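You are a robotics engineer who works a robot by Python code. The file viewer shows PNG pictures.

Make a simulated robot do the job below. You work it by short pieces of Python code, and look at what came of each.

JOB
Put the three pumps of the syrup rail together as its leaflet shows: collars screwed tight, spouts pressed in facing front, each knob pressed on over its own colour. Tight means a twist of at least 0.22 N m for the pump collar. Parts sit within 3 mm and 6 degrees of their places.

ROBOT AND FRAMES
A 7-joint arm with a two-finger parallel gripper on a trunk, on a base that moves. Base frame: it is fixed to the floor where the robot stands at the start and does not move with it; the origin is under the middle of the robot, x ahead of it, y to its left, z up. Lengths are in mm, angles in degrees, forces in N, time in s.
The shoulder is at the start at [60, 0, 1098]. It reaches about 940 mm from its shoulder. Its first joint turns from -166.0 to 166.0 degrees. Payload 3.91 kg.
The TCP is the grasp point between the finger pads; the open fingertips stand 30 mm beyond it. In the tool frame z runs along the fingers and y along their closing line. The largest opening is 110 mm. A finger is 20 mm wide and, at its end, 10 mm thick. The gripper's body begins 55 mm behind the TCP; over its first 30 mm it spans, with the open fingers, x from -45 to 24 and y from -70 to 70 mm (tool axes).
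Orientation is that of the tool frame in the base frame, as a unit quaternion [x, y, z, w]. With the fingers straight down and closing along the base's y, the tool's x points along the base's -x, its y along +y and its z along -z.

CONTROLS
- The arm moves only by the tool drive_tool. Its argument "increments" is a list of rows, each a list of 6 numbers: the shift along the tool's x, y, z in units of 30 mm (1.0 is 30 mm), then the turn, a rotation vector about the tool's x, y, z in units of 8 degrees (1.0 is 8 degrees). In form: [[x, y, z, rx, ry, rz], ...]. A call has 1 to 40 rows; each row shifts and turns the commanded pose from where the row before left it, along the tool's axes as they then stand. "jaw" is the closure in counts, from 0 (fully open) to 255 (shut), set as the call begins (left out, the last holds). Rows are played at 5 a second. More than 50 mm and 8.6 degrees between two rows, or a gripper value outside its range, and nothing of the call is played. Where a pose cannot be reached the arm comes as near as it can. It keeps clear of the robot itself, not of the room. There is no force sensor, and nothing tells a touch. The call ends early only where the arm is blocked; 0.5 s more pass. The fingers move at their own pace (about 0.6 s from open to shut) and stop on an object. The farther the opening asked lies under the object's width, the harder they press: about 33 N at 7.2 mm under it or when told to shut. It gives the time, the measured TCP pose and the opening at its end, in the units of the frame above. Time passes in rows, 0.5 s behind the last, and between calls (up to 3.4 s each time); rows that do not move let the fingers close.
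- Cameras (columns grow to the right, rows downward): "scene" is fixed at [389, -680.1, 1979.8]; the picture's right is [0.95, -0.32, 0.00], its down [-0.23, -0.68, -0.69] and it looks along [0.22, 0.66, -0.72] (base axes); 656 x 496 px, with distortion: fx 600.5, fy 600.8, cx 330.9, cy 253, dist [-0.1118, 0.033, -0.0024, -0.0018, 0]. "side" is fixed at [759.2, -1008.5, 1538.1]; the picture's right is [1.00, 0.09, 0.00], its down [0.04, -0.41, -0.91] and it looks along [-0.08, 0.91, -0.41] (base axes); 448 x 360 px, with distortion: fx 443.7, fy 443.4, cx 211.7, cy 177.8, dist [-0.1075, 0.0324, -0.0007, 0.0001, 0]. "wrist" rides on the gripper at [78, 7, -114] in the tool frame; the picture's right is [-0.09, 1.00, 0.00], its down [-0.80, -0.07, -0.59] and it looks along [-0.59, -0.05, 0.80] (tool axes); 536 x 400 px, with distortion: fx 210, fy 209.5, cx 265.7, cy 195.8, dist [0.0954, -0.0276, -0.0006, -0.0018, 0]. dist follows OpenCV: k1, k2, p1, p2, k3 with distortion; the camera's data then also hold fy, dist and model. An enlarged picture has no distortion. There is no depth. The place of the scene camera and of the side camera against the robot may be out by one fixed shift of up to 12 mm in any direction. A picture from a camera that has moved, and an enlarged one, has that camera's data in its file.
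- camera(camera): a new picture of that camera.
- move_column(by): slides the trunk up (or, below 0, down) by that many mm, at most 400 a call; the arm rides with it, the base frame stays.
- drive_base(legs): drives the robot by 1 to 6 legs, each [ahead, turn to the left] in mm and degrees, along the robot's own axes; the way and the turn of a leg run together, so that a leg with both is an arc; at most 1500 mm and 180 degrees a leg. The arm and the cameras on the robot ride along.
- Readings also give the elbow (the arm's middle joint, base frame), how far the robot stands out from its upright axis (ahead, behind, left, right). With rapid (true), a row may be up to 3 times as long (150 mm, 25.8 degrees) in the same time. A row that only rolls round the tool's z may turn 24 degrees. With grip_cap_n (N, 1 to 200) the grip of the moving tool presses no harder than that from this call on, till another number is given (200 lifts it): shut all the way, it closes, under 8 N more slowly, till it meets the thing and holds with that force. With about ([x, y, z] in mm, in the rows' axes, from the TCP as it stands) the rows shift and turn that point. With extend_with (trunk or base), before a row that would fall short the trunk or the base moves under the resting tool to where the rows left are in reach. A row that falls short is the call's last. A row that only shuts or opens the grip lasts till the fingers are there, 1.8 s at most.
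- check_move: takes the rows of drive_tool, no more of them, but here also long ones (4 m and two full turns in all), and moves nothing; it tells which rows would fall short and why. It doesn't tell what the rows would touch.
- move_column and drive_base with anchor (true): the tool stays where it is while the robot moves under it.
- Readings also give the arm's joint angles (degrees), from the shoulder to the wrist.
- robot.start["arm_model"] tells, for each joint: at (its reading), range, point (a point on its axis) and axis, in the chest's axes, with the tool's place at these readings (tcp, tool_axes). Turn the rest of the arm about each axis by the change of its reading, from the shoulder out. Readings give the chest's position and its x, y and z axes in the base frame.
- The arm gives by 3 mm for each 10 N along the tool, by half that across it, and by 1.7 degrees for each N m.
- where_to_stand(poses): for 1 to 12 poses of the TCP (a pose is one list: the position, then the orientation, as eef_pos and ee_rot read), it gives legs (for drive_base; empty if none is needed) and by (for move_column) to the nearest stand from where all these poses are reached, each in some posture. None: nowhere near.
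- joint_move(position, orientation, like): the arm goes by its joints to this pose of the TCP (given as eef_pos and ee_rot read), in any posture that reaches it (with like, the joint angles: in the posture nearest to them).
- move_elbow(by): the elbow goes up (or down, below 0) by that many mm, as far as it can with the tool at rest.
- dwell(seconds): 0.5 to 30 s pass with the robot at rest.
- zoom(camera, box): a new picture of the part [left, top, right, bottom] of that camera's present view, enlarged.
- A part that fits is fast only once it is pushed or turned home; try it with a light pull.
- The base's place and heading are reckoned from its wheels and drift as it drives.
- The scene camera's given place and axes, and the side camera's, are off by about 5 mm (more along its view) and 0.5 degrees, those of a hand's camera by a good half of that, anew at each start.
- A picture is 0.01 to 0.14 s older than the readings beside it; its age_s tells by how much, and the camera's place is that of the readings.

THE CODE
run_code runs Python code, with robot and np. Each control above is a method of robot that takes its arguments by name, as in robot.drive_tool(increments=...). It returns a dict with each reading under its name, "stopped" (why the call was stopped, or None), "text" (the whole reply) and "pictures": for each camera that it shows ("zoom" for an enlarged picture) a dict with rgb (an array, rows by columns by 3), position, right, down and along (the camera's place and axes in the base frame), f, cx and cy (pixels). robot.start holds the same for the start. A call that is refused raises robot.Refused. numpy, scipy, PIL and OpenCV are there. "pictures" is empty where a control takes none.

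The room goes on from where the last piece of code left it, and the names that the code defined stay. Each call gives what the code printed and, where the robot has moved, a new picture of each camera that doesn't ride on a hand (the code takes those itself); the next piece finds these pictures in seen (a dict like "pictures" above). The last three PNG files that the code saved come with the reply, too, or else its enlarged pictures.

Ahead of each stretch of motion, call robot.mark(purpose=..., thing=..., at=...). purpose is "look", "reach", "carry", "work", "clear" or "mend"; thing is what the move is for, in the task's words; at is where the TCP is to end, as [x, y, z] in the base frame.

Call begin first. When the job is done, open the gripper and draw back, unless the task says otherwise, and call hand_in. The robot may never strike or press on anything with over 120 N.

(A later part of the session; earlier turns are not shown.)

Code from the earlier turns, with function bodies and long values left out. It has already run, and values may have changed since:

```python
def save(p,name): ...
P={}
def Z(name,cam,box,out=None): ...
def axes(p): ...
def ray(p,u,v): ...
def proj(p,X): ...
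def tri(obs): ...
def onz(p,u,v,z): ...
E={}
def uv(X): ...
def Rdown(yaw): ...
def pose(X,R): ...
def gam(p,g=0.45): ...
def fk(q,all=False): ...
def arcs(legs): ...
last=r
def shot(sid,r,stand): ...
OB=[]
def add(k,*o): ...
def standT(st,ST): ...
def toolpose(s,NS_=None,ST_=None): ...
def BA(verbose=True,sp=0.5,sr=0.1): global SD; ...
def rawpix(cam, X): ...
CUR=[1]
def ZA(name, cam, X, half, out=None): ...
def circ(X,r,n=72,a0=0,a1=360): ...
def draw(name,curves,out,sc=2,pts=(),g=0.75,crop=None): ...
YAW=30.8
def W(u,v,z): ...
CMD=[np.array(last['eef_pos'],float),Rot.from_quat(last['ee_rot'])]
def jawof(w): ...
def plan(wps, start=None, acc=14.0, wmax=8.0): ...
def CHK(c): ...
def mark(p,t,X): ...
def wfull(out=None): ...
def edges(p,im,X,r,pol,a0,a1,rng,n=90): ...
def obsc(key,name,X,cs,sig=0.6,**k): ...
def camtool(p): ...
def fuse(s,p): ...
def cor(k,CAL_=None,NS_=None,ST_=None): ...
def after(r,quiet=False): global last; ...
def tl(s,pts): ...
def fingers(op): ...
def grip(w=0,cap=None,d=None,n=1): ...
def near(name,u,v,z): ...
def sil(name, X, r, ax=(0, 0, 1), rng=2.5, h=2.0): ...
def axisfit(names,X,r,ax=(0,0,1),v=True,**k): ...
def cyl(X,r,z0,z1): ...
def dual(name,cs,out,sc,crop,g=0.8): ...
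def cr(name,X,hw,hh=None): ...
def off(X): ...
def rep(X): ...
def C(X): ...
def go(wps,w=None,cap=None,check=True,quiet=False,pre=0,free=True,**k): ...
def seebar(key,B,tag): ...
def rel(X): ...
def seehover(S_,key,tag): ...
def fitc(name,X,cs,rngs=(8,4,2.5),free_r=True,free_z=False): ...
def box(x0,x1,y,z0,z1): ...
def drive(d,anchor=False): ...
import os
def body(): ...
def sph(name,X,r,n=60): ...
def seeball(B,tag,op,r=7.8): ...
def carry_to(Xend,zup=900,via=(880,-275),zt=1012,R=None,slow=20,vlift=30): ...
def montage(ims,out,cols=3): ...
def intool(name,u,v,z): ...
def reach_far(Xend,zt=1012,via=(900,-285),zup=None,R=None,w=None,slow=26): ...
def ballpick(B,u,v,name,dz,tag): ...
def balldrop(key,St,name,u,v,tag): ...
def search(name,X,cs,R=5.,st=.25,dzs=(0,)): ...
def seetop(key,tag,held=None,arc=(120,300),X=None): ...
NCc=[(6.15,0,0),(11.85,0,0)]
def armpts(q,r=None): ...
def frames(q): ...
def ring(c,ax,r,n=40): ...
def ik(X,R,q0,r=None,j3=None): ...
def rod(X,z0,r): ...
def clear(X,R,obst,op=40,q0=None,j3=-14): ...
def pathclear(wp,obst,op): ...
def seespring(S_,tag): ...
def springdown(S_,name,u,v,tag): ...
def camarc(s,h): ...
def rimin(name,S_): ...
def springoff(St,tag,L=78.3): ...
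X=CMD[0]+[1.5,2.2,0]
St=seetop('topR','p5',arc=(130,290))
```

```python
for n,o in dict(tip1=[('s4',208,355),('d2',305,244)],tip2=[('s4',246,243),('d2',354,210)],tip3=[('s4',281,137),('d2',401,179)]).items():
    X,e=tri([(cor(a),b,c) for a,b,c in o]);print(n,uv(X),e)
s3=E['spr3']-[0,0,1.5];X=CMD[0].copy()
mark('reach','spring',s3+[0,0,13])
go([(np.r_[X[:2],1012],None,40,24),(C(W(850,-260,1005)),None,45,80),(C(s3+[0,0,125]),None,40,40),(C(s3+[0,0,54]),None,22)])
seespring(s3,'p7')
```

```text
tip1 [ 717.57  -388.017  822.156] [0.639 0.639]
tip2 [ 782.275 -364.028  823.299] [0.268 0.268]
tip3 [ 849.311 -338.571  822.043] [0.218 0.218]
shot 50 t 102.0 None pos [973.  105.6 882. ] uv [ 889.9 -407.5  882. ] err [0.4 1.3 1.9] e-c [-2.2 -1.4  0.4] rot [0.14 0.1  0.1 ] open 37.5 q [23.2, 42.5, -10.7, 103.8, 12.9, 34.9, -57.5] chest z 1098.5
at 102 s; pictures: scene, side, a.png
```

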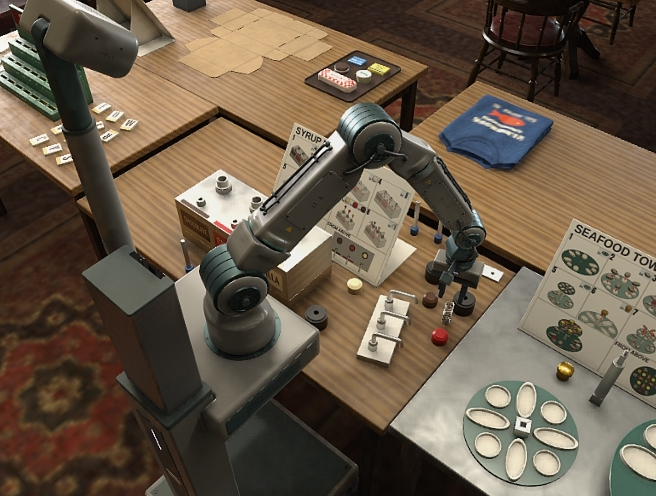

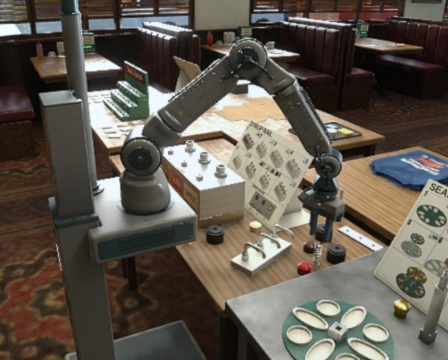

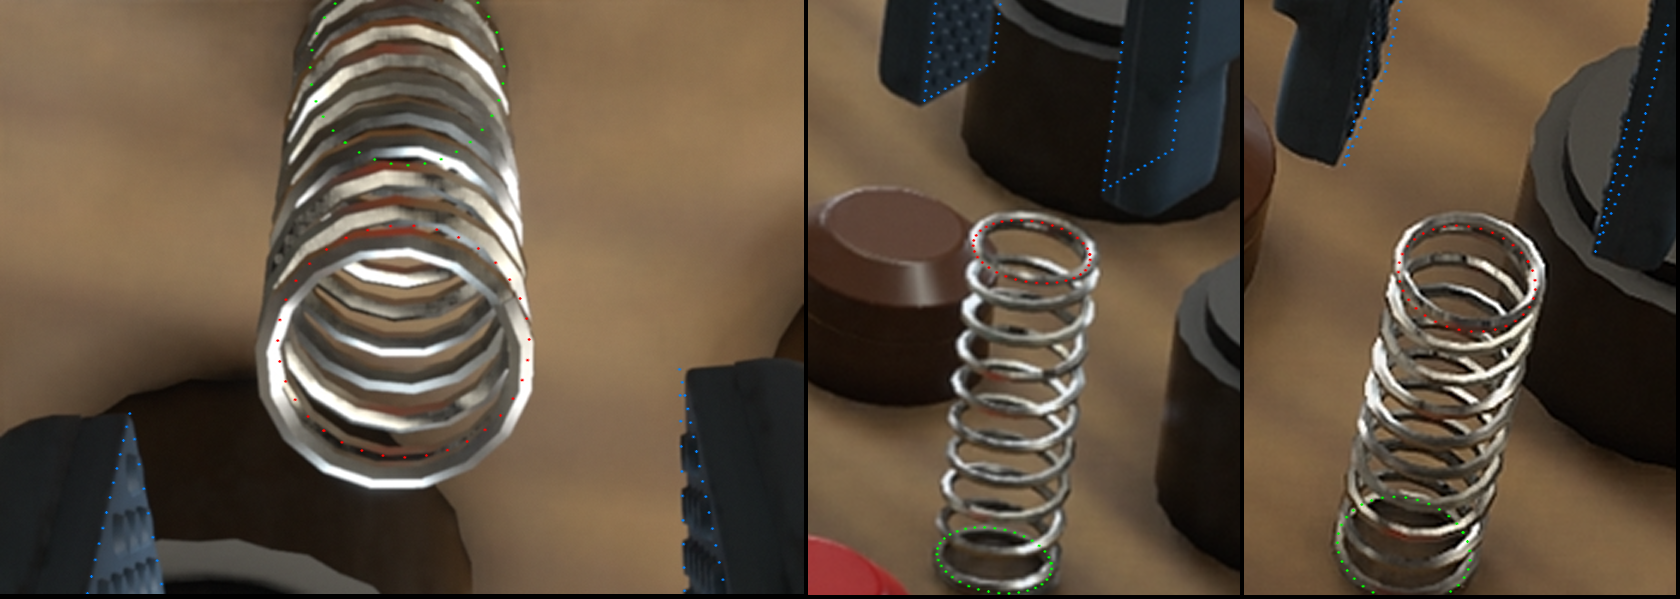

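```python
s3=s3+[0,0,1.]
ZA('p7k','wrist',E['kR'],40);KC=[(12.4,0,0),(19.6,-6,0)];print(fitc('p7k',search('p7k',E['kR'],KC[:1]),KC[:1],rngs=(4,3)),E['kR'])
springdown(s3,'p7w',396/1.5,364/1.5,'p8')
```

```text
(array([935.818,  60.232, 786.033]), array([12.353]), (85, 0.24)) [934.852  60.943 786.033]
spring in tool [ 0.421 -1.623 54.286]
shot 51 t 103.2 None pos [974.2 104.5 841. ] uv [ 890.3 -409.   841. ] err [0.9 1.4 2.2] e-c [-1.8 -0.2 -0.7] rot [0.14 0.03 0.13] open 37.5 q [24.4, 47.3, -9.3, 102.8, 13.6, 31.1, -58.2] chest z 1098.4
at 103 s; pictures: scene, side, a.png
```

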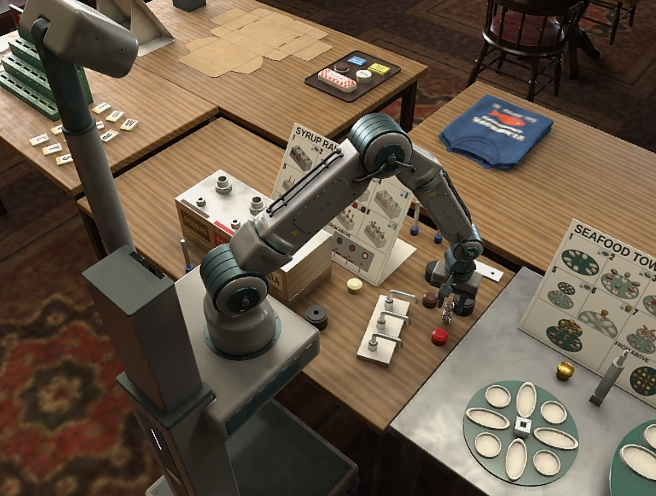

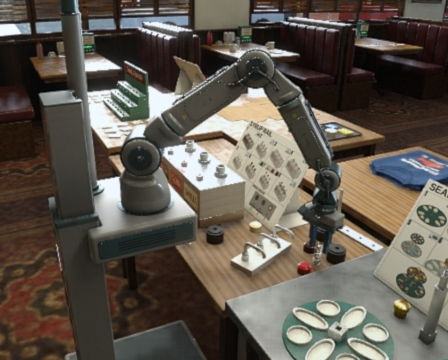

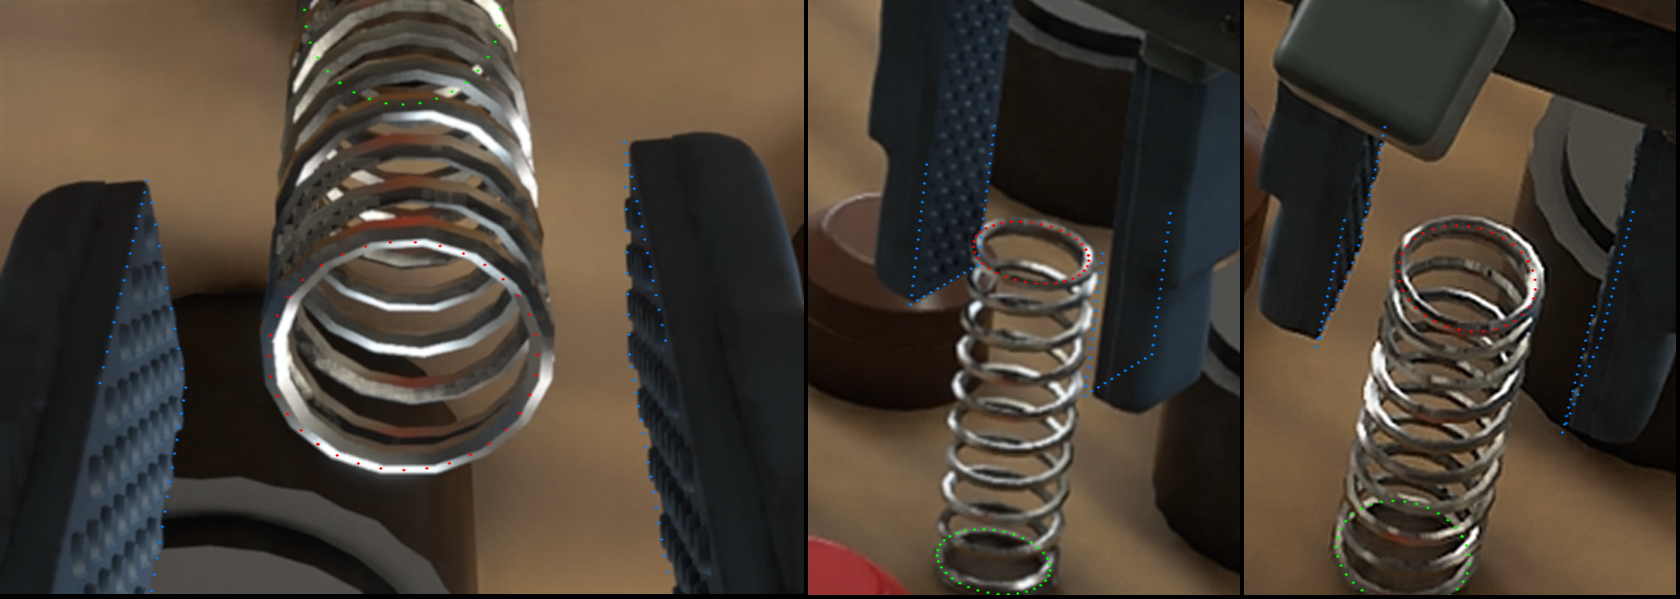

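```python
st=intool('p8w',408/1.5,356/1.5,13.2);print(st)
op=grip(0,cap=12,d=[0,st[1]*.8,0],n=3);assert 18<op<24
S_=E['topV'].copy();mark('carry','spring',S_+[0,0,33]);X=CMD[0].copy();o=-CMD[1].apply([st[0]+.5,0,0])
go([(X+[0,0,110],None,30,45),(C(W(850,-250,1058)),None,45,70),(C(np.r_[S_[:2],1056])+o,None,45,18),(C(S_+[0,0,80+8])+o,None,16)])
St=seetop('topV','p9',arc=(130,290));os.replace('a.png','b.png')
def springoff(St,tag,L=79):
    T,M=toolpose(CUR[0]);Xb=T+M@[0,0,L];n=tag+'w'
    cs=[(11.5,0,0,*camarc(CUR[0],85))]
    Xw=fitc(n,search(n,Xb+M@[1,0,0],cs,R=3),cs,rngs=(3,2),free_r=False)[0];print('wrist: spring',M.T@(Xw-T),'minus barrel (base)',Xw-St)
    ims=[draw(n,[circ(Xw,11.5,48),circ(St,15.9,48)],None,sc=1.4,g=.7)]
    for k in 'ds':
        Sr=rimin(tag+k,St);Xk=Xw-St+Sr
        ims.append(draw(tag+k,[circ(Xk,11.3,36),circ(Sr,15.9,36)],None,sc=5,crop=cr(tag+k,Sr+[0,0,6],56,55),g=.8))
    montage(ims,'a.png',3);return Xw-St
d=springoff(St,'p9',L=80)
```

```text
[ 1.97   1.247 13.2  ]
shot 52 t 105.3 None pos [973.8 104.3 840.7] uv [ 889.9 -409.   840.7] err [1.2 0.5 1.9] e-c [-1.8 -0.2 -0.7] rot [0.14 0.03 0.14] open 21.3 q [24.5, 47.3, -9.3, 102.9, 13.6, 31.0, -58.2] chest z 1098.4
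shot 53 t 109.1 None pos [ 663.7  391.4 1035.6] uv [ 770.5   -3.6 1035.6] err [-1.3  0.9  2.3] e-c [-0.1  0.3 -0.5] rot [0.16 0.05 0.12] open 21.3 q [-19.2, 5.8, 4.7, 131.3, -0.6, 42.8, 8.6] chest z 1098.4
topV [666.158 390.859 945.861] (339, 0.38) d [-0.291 -0.458  0.   ] in tool [ 2.164 -1.507 89.705]
wrist: spring [ 0.37   0.794 80.003] minus barrel (base) [-0.401  2.861  9.711]
at 109 s; pictures: scene, side, b.png, a.png
```

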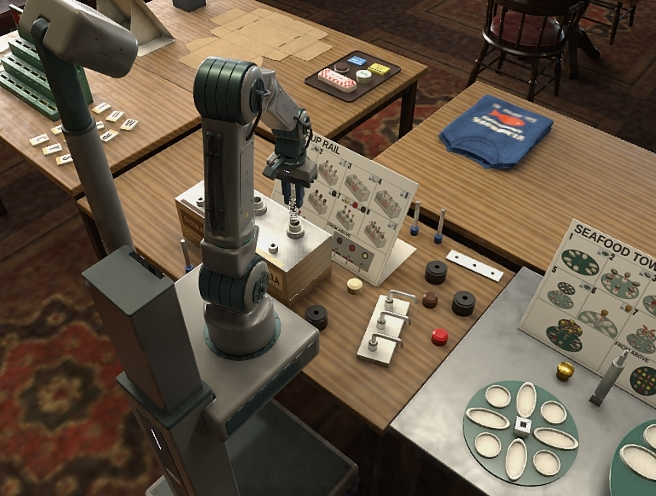

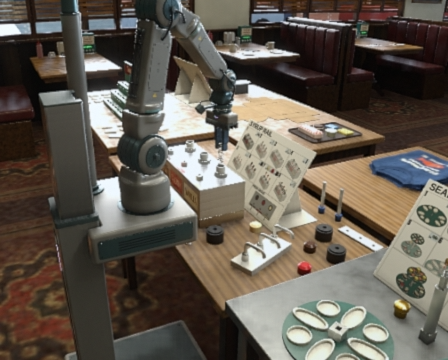

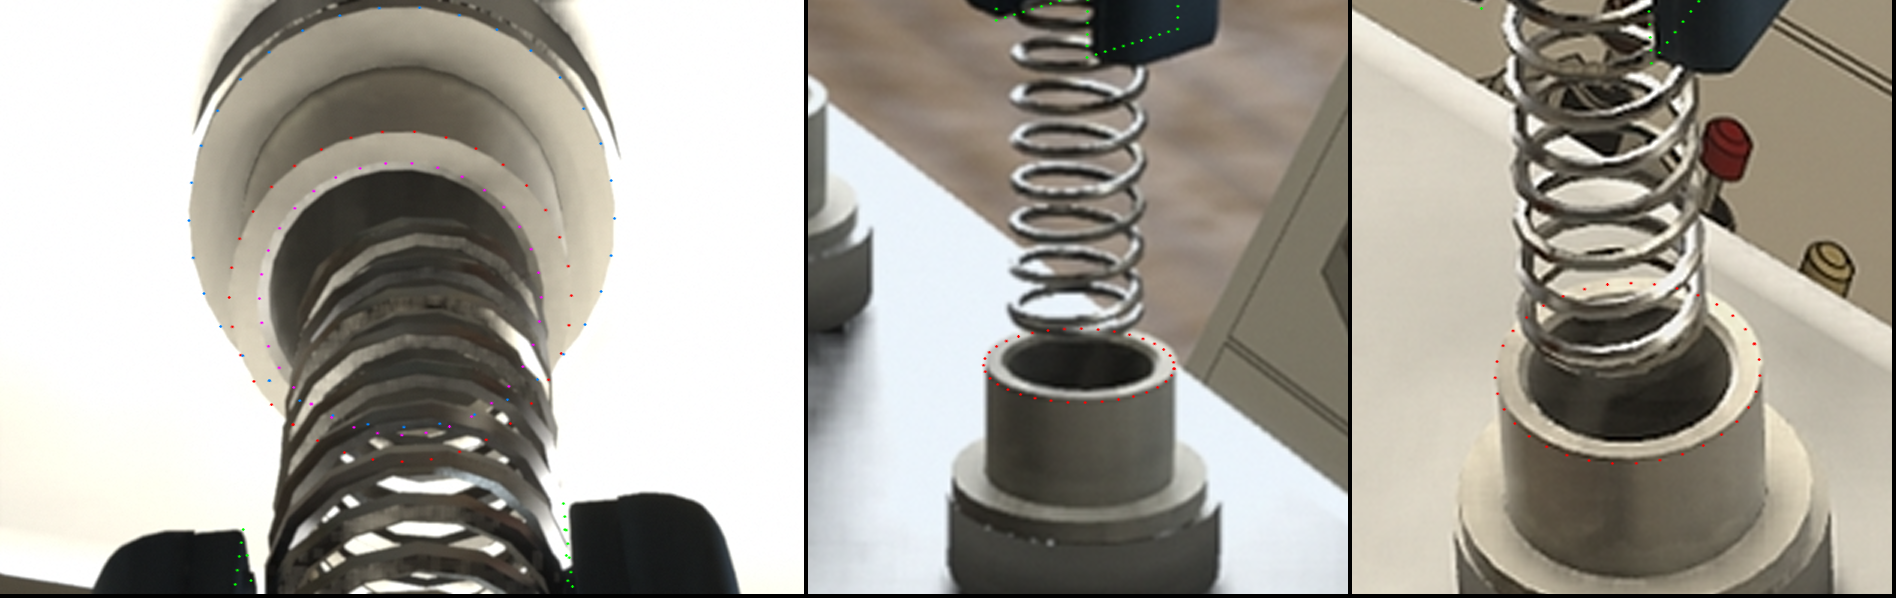

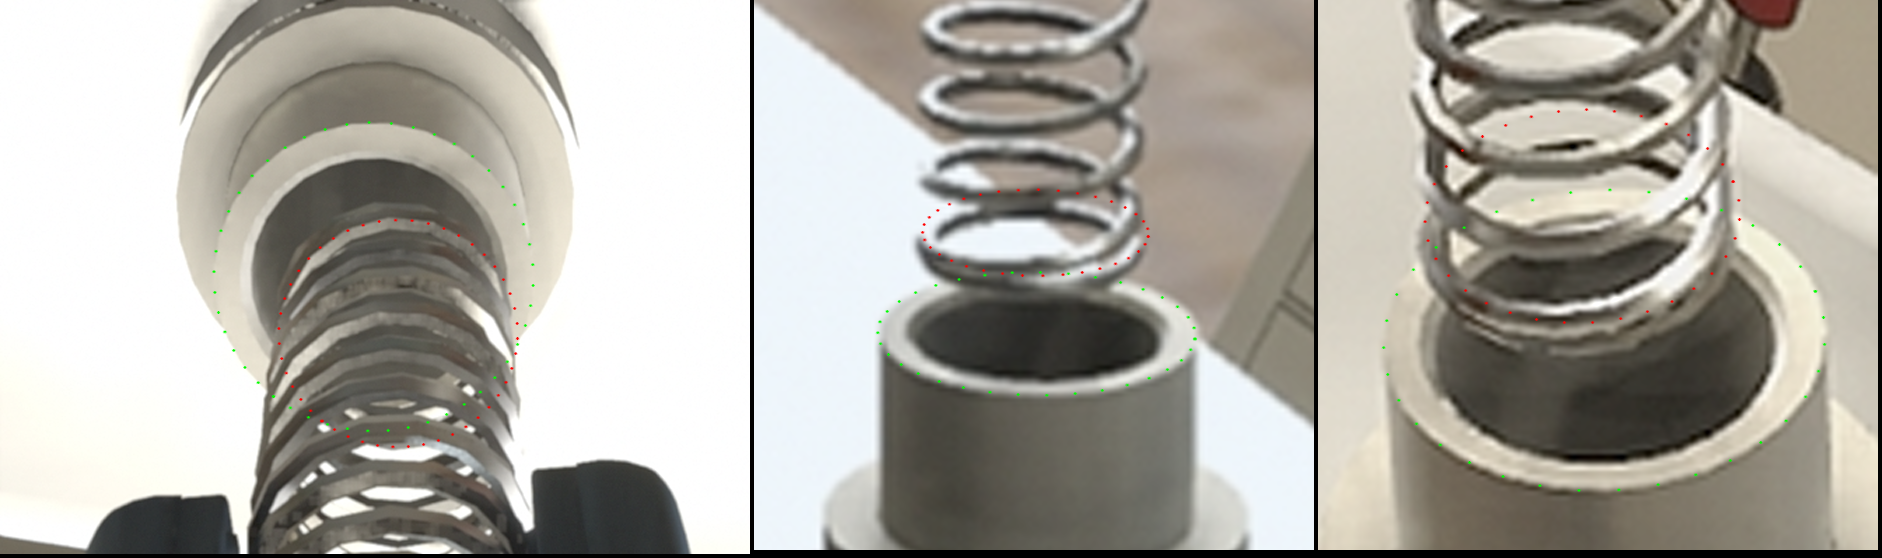

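```python
X=CMD[0]+[0.9,-1.3,0]
go([(X+[0,0,-4],None,5,2),(X+[0,0,-17],None,6)])
St=seetop('topV','p10',arc=(130,290))
```

```text
shot 54 t 110.2 None pos [ 666.   389.7 1017.6] uv [ 771.6   -6.2 1017.6] err [0.1 0.5 1.4] e-c [ 1.   0.  -1.5] rot [0.14 0.   0.19] open 21.3 q [-19.0, 8.1, 4.6, 132.5, -0.8, 39.3, 8.4] chest z 1098.4
topV [666.808 390.768 945.861] (297, 0.42) d [ 0.36  -0.549  0.   ] in tool [ 2.141  0.863 71.782]
at 110 s; pictures: scene, side, a.png
```

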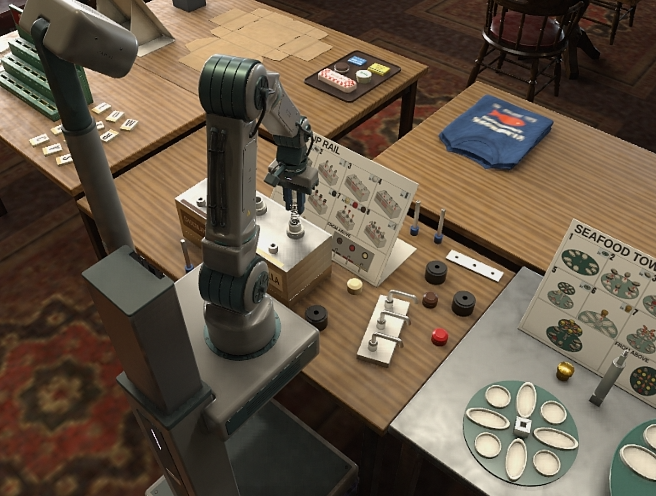

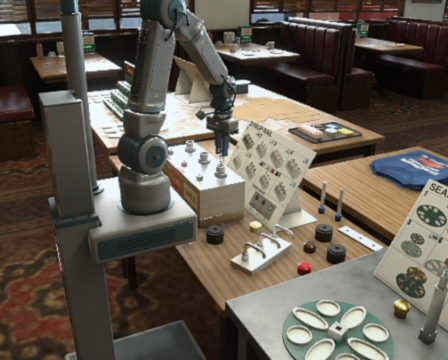

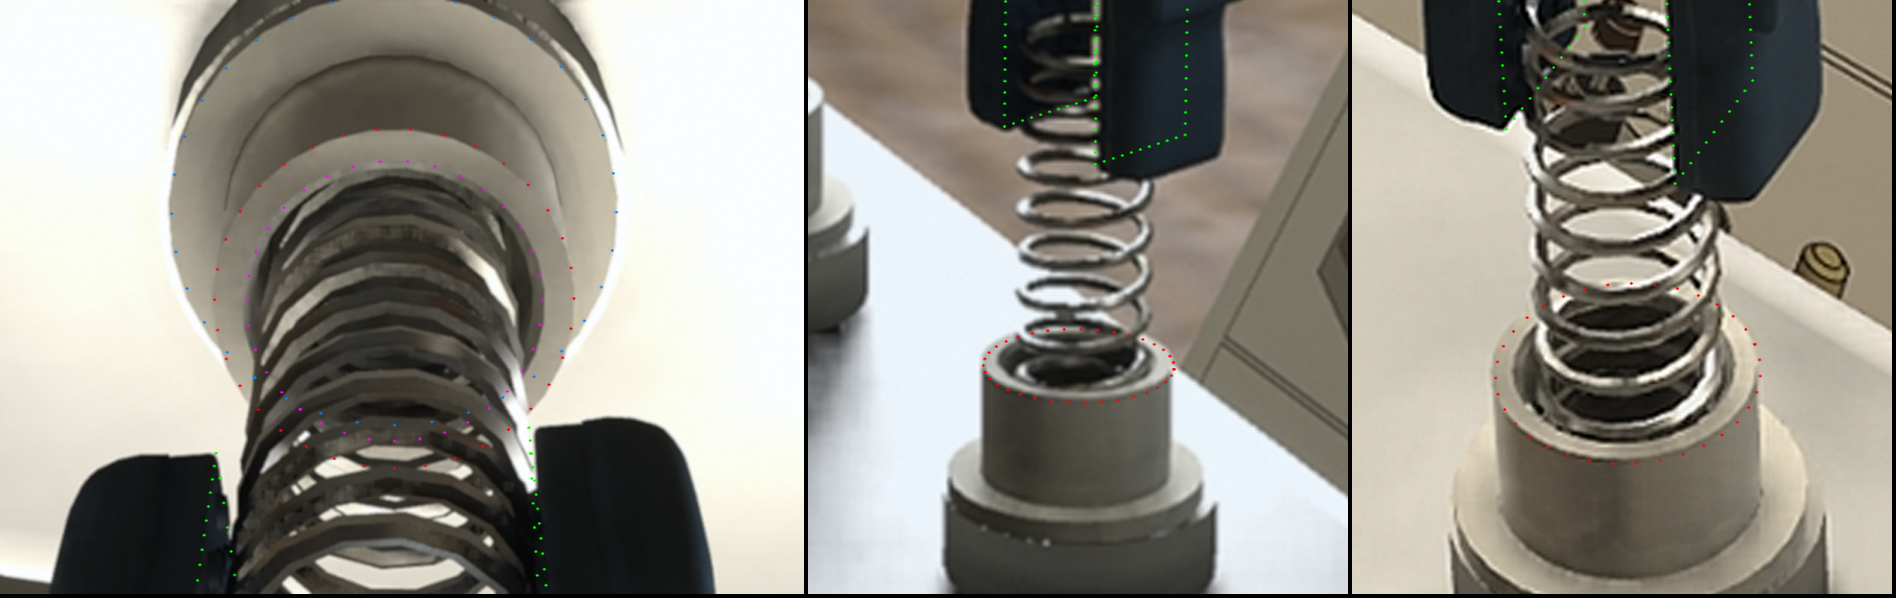

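```python
go([(CMD[0]+CMD[1].apply([0,0.4,38]),None,13)])
mark('clear','spring',St+[0,0,60]);grip(38,n=2)
ZA('p11w','wrist',St,40,'b.png')
s1=E['spr1'].copy();X=CMD[0].copy();print(uv(s1))
mark('reach','spring',s1+[0,0,13])
hd=np.array(last['chest axes'])[0]
go([(np.r_[X[:2],1005],None,30,20),(C(np.r_[s1[:2],1000]+175*hd*[1,1,0]),Rdown(YAW),36)])
drive(-175)
wfull('a.png')
ZA('q1','wrist',s1,45);ZA('q2','wrist',E['col1'],45);ZA('q3','wrist',E['cFR'],45);ZA('q4','wrist',E['nipV'],45)
montage([draw(n,[],None,sc=1,pts=[X]) for n,X in[('q1',s1),('q2',E['col1']),('q3',E['cFR']),('q4',E['nipV'])]],'c.png',2)
```

```text
shot 55 t 111.4 None pos [665.1 390.5 978.8] uv [771.3  -5.1 978.8] err [-0.6  1.1  0.5] e-c [-1.6  0.3 -0.2] rot [ 0.16 -0.01  0.12] open 21.3 q [-19.3, 13.1, 4.4, 134.5, -1.7, 32.3, 9.3] chest z 1098.4
shot 56 t 112.2 None pos [665.8 390.3 979.7] uv [771.8  -5.6 979.7] err [0.2 0.9 1.5] e-c [-0.4 -0.3 -0.5] rot [0.14 0.01 0.19] open 38.5 q [-19.3, 13.0, 4.4, 134.5, -1.6, 32.5, 9.3] chest z 1098.4
[ 589.29  -138.281  829.988]
shot 57 t 114.1 None pos [ 725.8  271.2 1000.2] uv [ 762.3 -138.7 1000.2] err [0.6 2.7 1.2] e-c [ 0.2  0.9 -1.2] rot [-0.24  0.04 -0.06] open 38.5 q [-5.6, 6.0, -5.2, 139.5, 0.7, 34.7, -0.6] chest z 1098.4
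time: 115.8
eef_pos: [579.6, 185.5, 999.0]
ee_rot: [-0.264, 0.964, -0.002, 0.0]
opening: 38.5
joint angles: [-5.6, 6.0, -5.2, 139.5, 0.6, 34.7, -0.5]
elbow: [379.2, 73.2, 1471.3]
trunk travel left (down, up): [-543.0, 67.0]
robot x, y, heading: [263.2, -0.7, 30.0]
stands out: [413.0, 258.0, 258.0, 258.0]
chest position: [263.3, -0.0, 1098.5]
chest axes: [[0.8645, 0.5027, 0.0005], [-0.5027, 0.8645, -0.0001], [-0.0004, -0.0002, 1.0]]
shot 58 t 115.8 None pos [579.5 185.7 999.2] uv [ 592.9 -137.2  999.2] err [-0.1  0.2  0.2] e-c [ 0.2 -0.4 -0.3] rot [-0.2  -0.06 -0.1 ] open 38.5 q [-5.6, 6.0, -5.2, 139.5, 0.6, 34.7, -0.5] chest z 1098.5
at 116 s; pictures: scene, side, b.png, a.png, c.png
```

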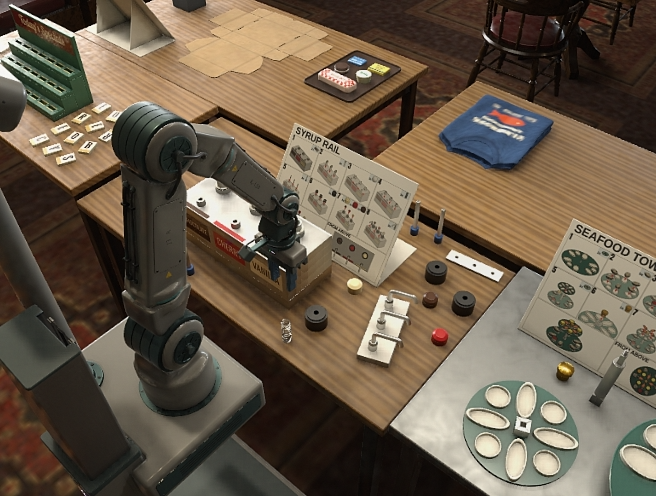

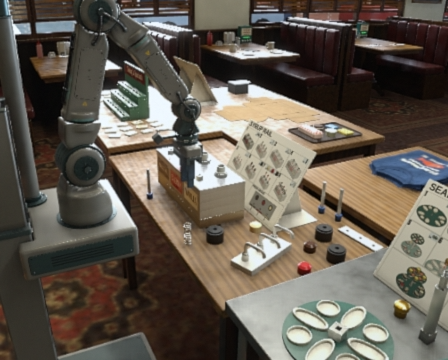

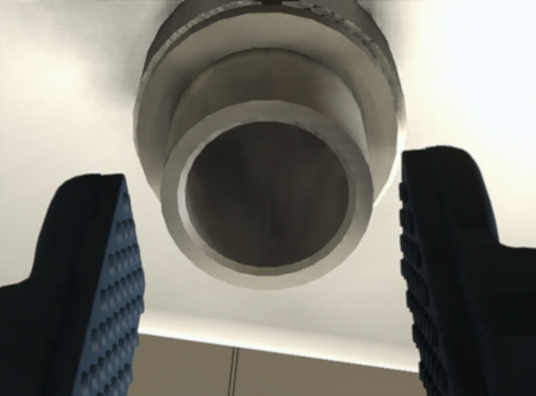

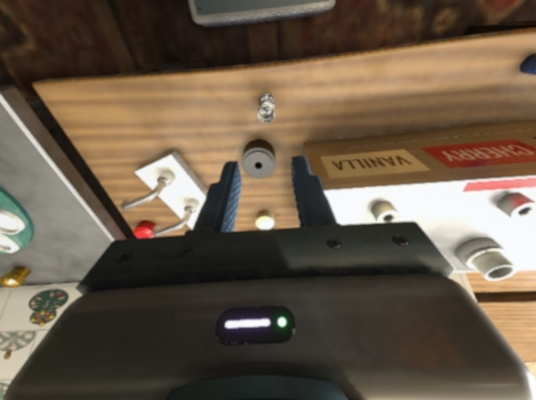

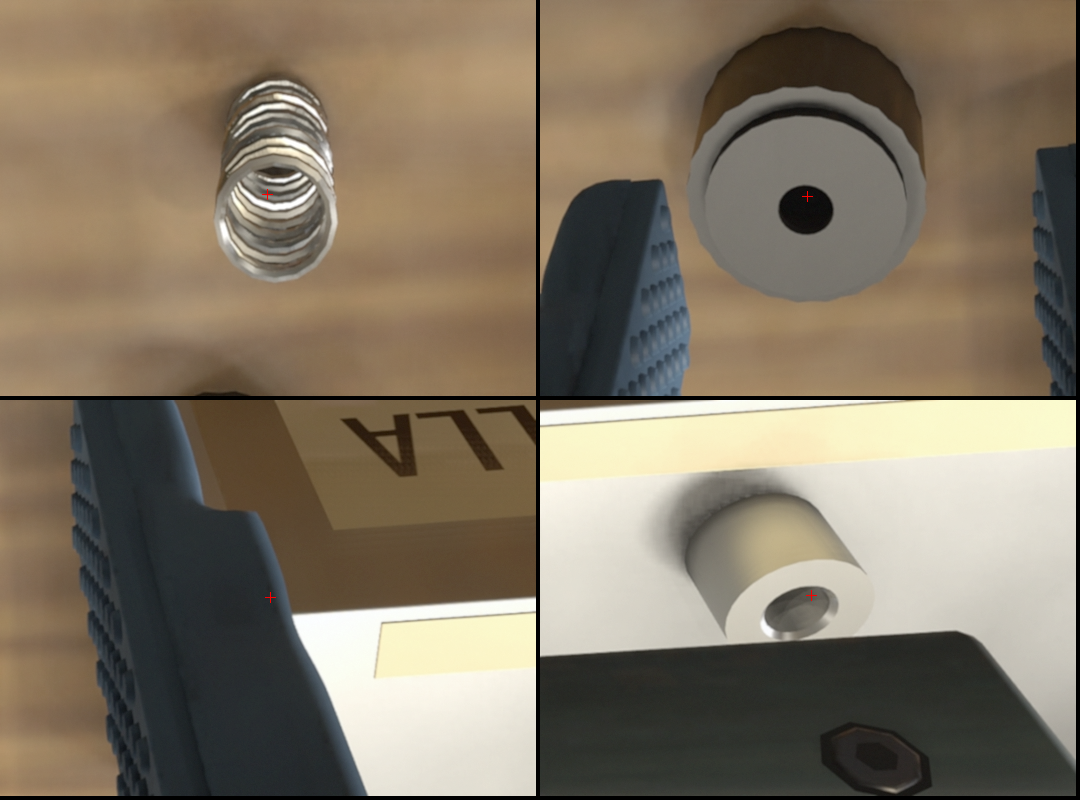

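```python
add('spr1',('q1',276,222,1.5))
obsc('col1','q2',onz(cor('q2'),266,210,800),[(6.55,0,1),(23.9,0,0)],rngs=(4,3))
obsc('nipV','q4',onz(cor('q4'),260,212,926),[(6.15,0,0),(11.85,0,0,110,310)],rngs=(4,3))
add('vFR',('q3',382,224));add('vBR',('q3',375,279))
ZA('q5','wrist',E['topV'],40);TC=[(15.9,0,0),(13.0,0,0)];obsc('topV','q5',search('q5',E['topV'],TC,R=7,st=.5),TC,rngs=(4,3))
ZA('q6','wrist',E['nipR'],40);obsc('nipR','q6',search('q6',E['nipR'],NCc,R=7,st=.5),NCc,rngs=(4,3))
ZA('q7','wrist',E['kV'],40);obsc('kV','q7',search('q7',E['kV'],[(12.4,0,0),(19.6,-6,0)],R=7,st=.5),[(12.4,0,0)],rngs=(3,2))
BA(sp=0.9)
for k in['spr1','col1','pl1','topC','vFR','vBR']: print(k,E[k],SD[k])
s1=np.r_[E['spr1'][:2],827.8]
go([(C(s1+[0,0,100]),None,30,20),(C(s1+[0,0,52]),None,22)])
seespring(s1,'q8')
```

```text
col1 q2 [666.188 212.739 800.   ] d [-0.  -0.1  0. ] [ 6.527 23.965] (142, 0.07)
nipV q4 [601.022 351.494 926.   ] d [0.3 0.1 0. ] [ 6.242 12.011] (171, 0.09)
topV q5 [660.9   390.    945.861] d [-0.   0.2  0. ] [15.451 12.96 ] (60, 0.45)
nipR q6 [532.115 467.23  925.955] d [-0.2 -0.3  0. ] [ 6.197 11.953] (156, 0.08)
kV q7 [797.632 286.706 785.58 ] d [0.3 0.2 0. ] [12.935] (81, 0.19)
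rms 2.7479875766781263 [(('kC', 'd3'), array([ 3., -0.])), (('topV', 'k10t'), array([-4.3, -0.3])), (('topV', 'k10u'), array([-3. ,  1.8])), (('topV', 'k15w'), array([ 2.6, -0.4])), (('topV', 'q5'), array([-36.3,  42.7])), (((10, 23.1, 30), 'w4a'), array([-3.1, -0.3]))]
{'scene': array([-0.181,  4.94 ,  1.775,  0.341,  0.361, -0.041]), 'side': array([-1.535,  3.361, -5.451, -0.055,  0.034, -0.173]), 'wrist': array([ 0.47 , -3.53 ,  2.474, -0.069, -0.102, -0.055])} [0.308 0.348 0.538 0.105 0.081 0.069] {2: array([3.098, 2.014, 0.132]), 3: array([-0.878, -0.041,  0.15 ])}
spr1 [577.462 184.912 828.249] [0.598 0.633 1.151]
col1 [662.464 211.354 800.496] [0.555 0.539 0.766]
pl1 [387.841 483.344 883.41 ] [0.75  2.185 1.933]
topC [528.216 623.653 946.015] [0.655 0.633 0.78 ]
vFR [600.857 289.067 906.319] [0.649 1.012 1.296]
vBR [609.247 292.634 910.07 ] [0.658 0.994 1.234]
shot 59 t 117.4 None pos [577.2 183.1 879.2] uv [ 589.6 -138.3  879.2] err [-0.8 -2.2 -0.2] e-c [-0.7  0.9 -0.9] rot [-0.25 -0.01 -0.07] open 38.5 q [-2.5, 26.4, -2.2, 143.2, 4.2, 10.6, -4.1] chest z 1098.5
at 117 s; pictures: scene, side, a.png
```

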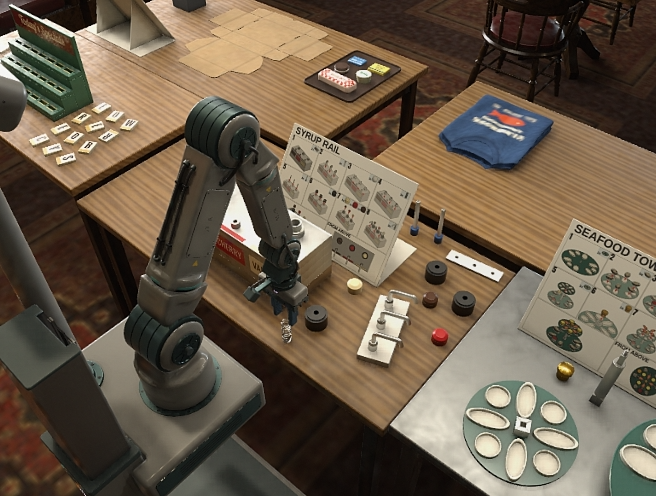

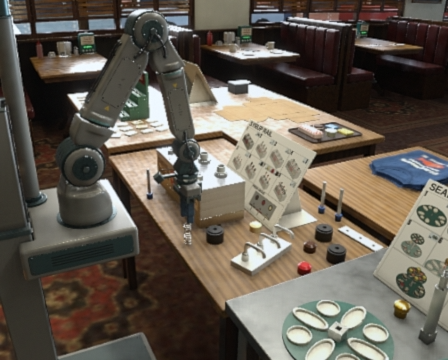

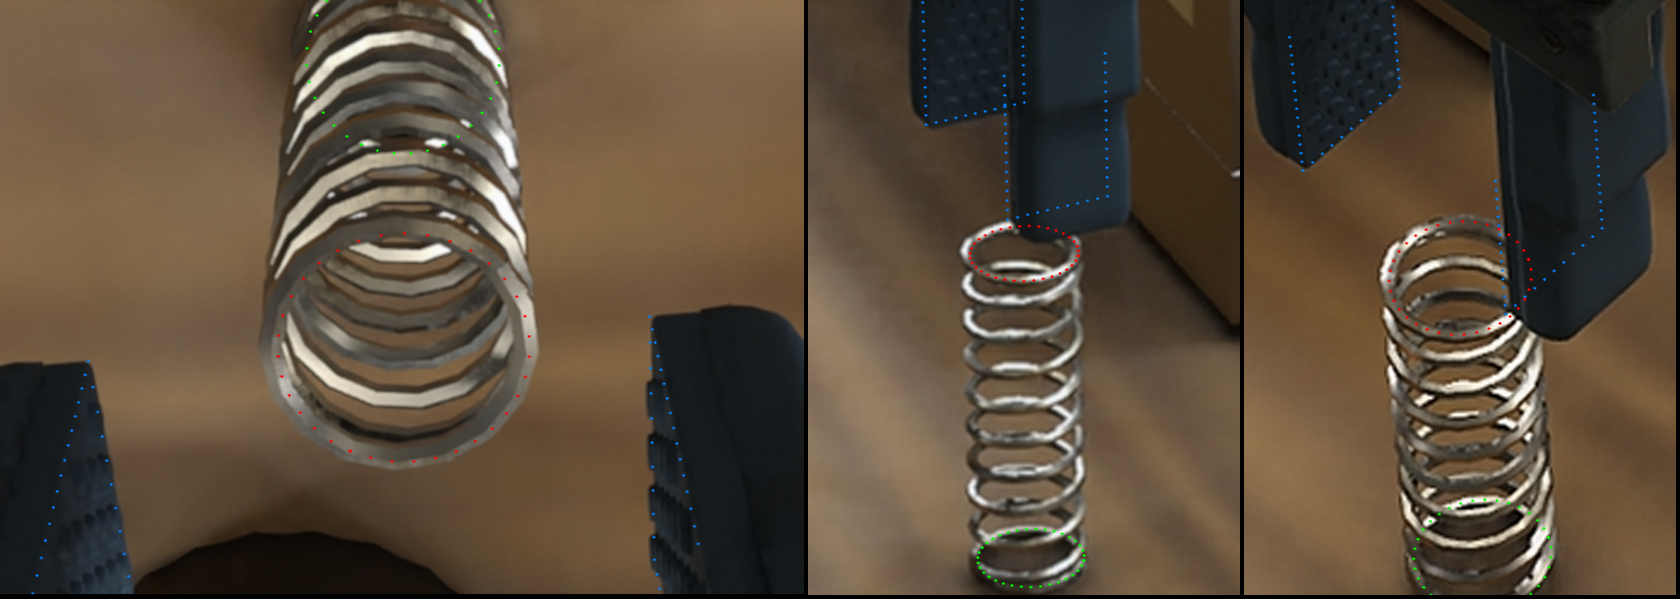

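```python
OB[:]=[o for o in OB if not(o[0]=='topV' and o[1]=='q5')];add('spr1',('q8w',399/1.5,347/1.5,2))
springdown(s1,'q8w',399/1.5,347/1.5,'q9')
```

```text
spring in tool [-1.555  1.399 51.362]
shot 60 t 118.5 None pos [579.4 186.2 841.5] uv [ 593.  -136.7  841.5] err [ 0.7 -0.8  0.4] e-c [-0.6 -0.3 -1.8] rot [-0.31  0.03 -0.12] open 38.5 q [-1.8, 33.7, -1.1, 141.9, 4.6, 4.7, -4.1] chest z 1098.4
at 119 s; pictures: scene, side, a.png
```

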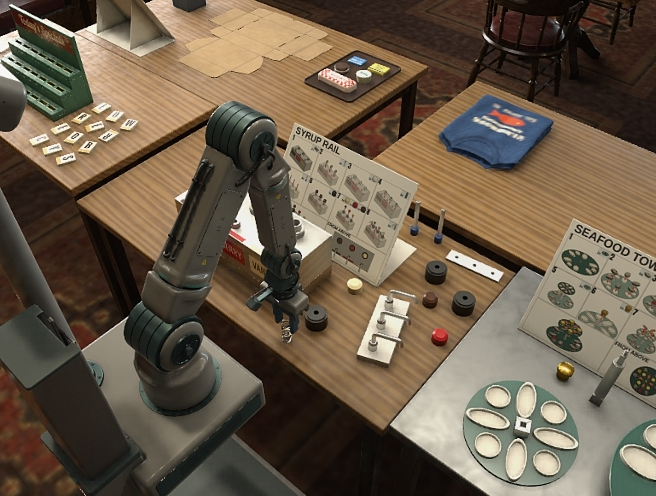

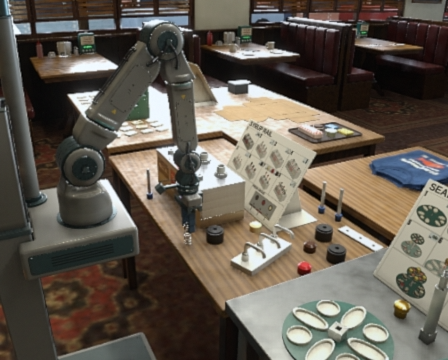

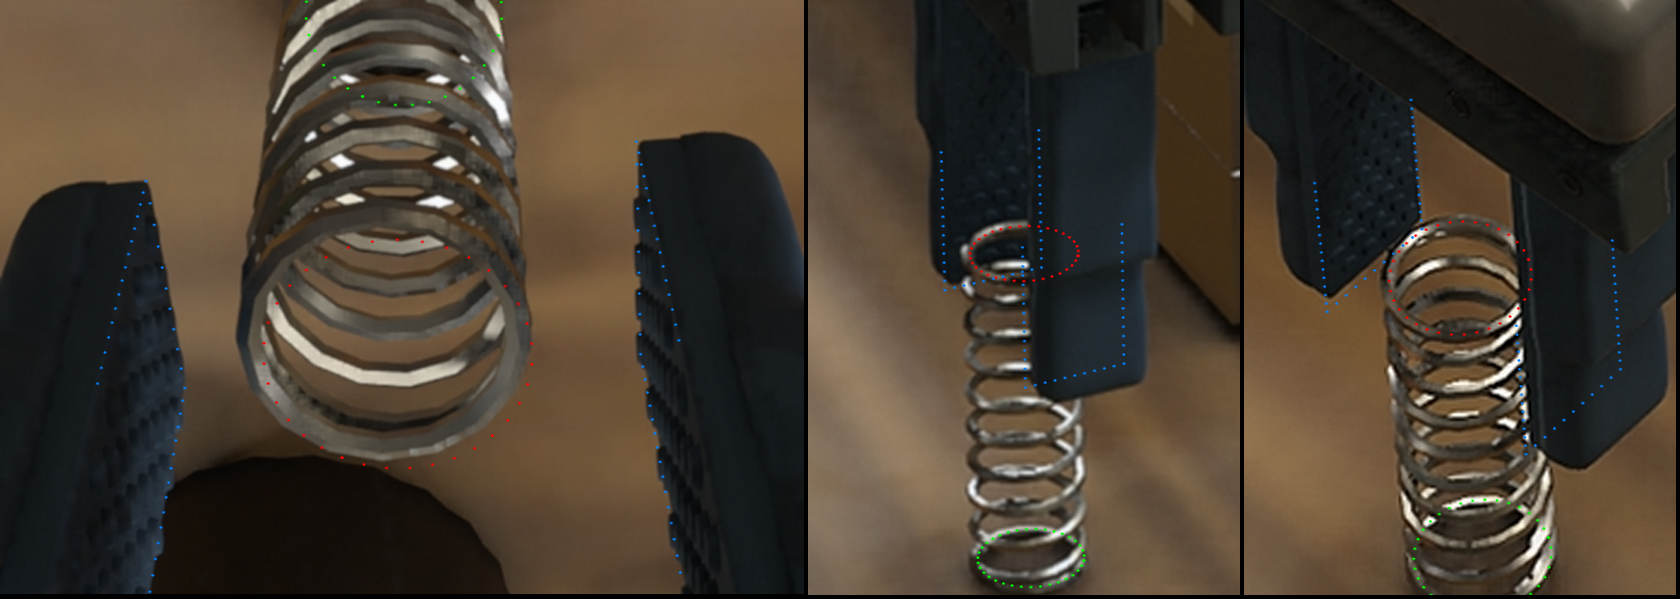

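```python
st=intool('q9w',384/1.5,335/1.5,14.2);print(st)
op=grip(0,cap=12,d=[0,st[1]*.8,0],n=3);assert 18<op<24
S_=E['topC'].copy();mark('carry','spring',S_+[0,0,33]);X=CMD[0].copy();o=-CMD[1].apply([st[0]+.3,0,0])
go([(np.r_[X[:2],1058],None,36,70),(C(np.r_[S_[:2],1058])+o,None,45,18),(C(S_+[0,0,81+9])+o,None,16)])
St=seetop('topC','q10',arc=(130,290));os.replace('a.png','b.png')
d=springoff(St,'q10',L=81)
```

```text
[ 3.413 -0.85  14.2  ]
shot 61 t 120.7 None pos [579.3 186.4 841.2] uv [ 593.  -136.5  841.2] err [0.2 0.  0.2] e-c [-0.5 -0.2 -1.6] rot [-0.4   0.02 -0.12] open 22.2 q [-2.0, 33.7, -1.2, 141.8, 4.7, 4.7, -4.0] chest z 1098.4
shot 62 t 125.0 None pos [ 532.9  629.1 1034.5] uv [ 779.8  267.6 1034.5] err [-0.4  2.2 -1.3] e-c [-0.7  1.7 -2.6] rot [-0.43 -0.03 -0.09] open 22.2 q [-36.4, 46.1, 6.8, 66.1, -5.3, 68.5, 42.6] chest z 1098.4
topC [528.927 623.525 946.015] (316, 0.34) d [ 0.711 -0.128  0.   ] in tool [ 4.256 -2.719 88.524]
wrist: spring [ 1.138  0.772 80.995] minus barrel (base) [0.884 4.649 7.497]
at 125 s; pictures: scene, side, b.png, a.png
```

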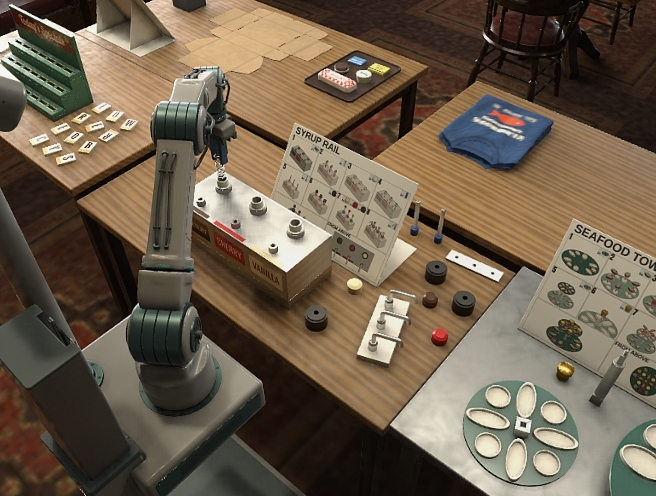

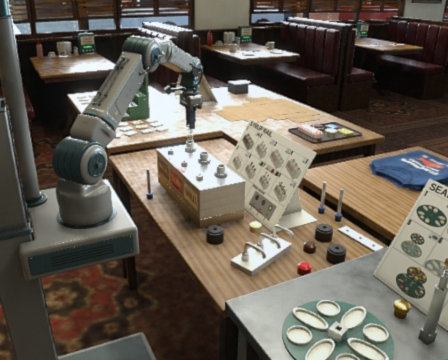

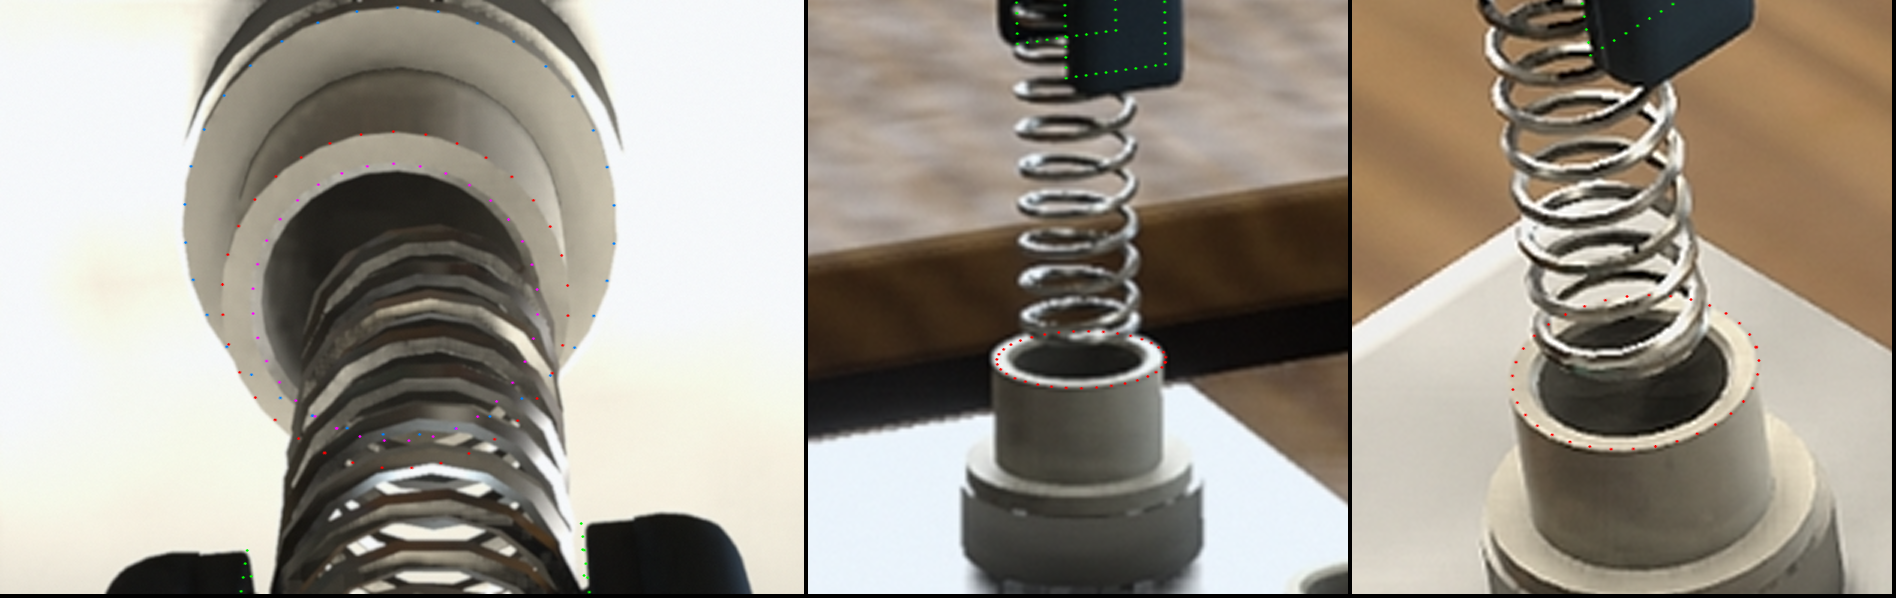

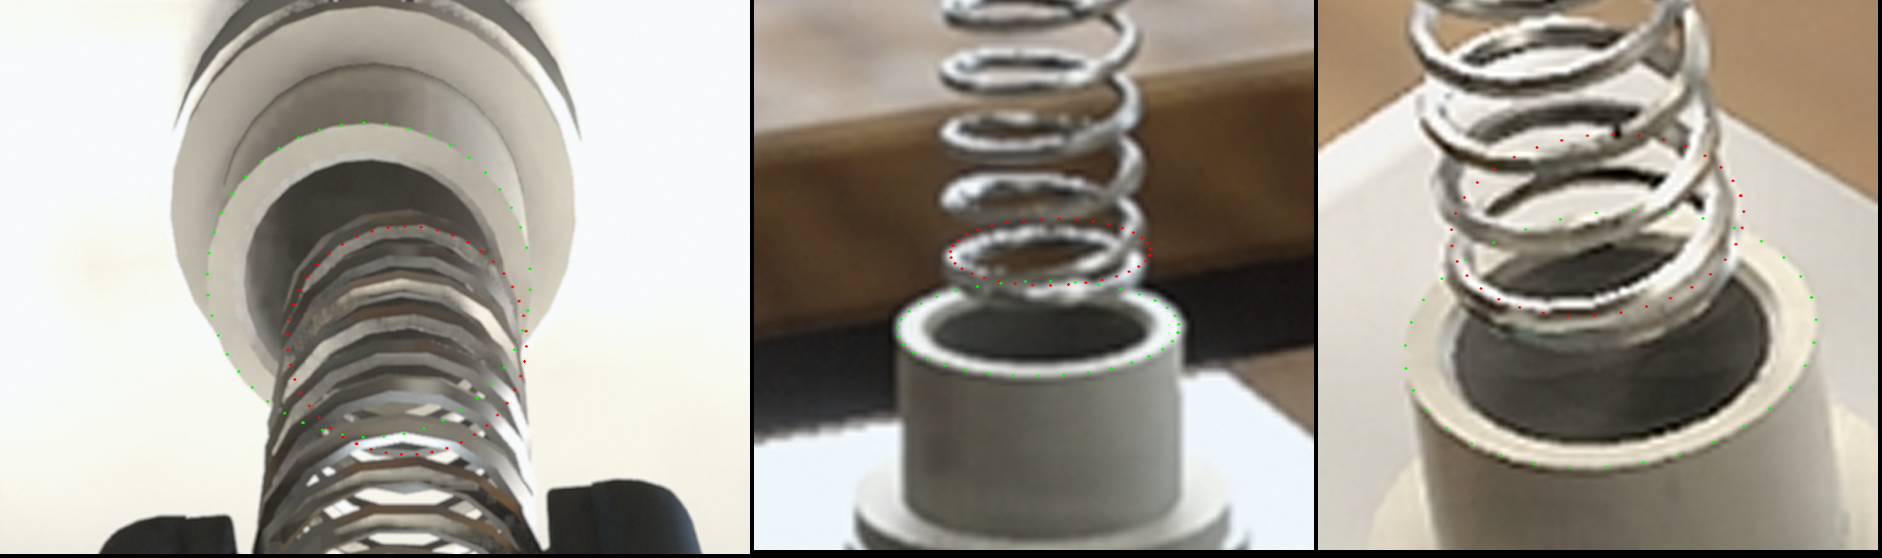

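```python
add('topC',('q10w',*proj(cor('q10w'),St)[0],1.0))
X=CMD[0]+[0,-3.1,0]
go([(X+[0,0,-2],None,4,1.5),(X+[0,0,-14],None,5)])
St=seetop('topC','q11',arc=(130,290))
```

```text
shot 63 t 126.2 None pos [ 533.5  624.2 1019.8] uv [ 777.9  263.  1019.8] err [ 0.3  0.4 -2. ] e-c [0.  0.2 0.6] rot [-0.4  -0.02 -0.04] open 22.2 q [-36.2, 46.1, 6.7, 68.3, -5.3, 66.2, 42.6] chest z 1098.4
topC [528.666 622.369 946.015] (317, 0.42) d [ 0.45  -1.284  0.   ] in tool [ 3.151  0.866 73.794]
at 126 s; pictures: scene, side, a.png
```

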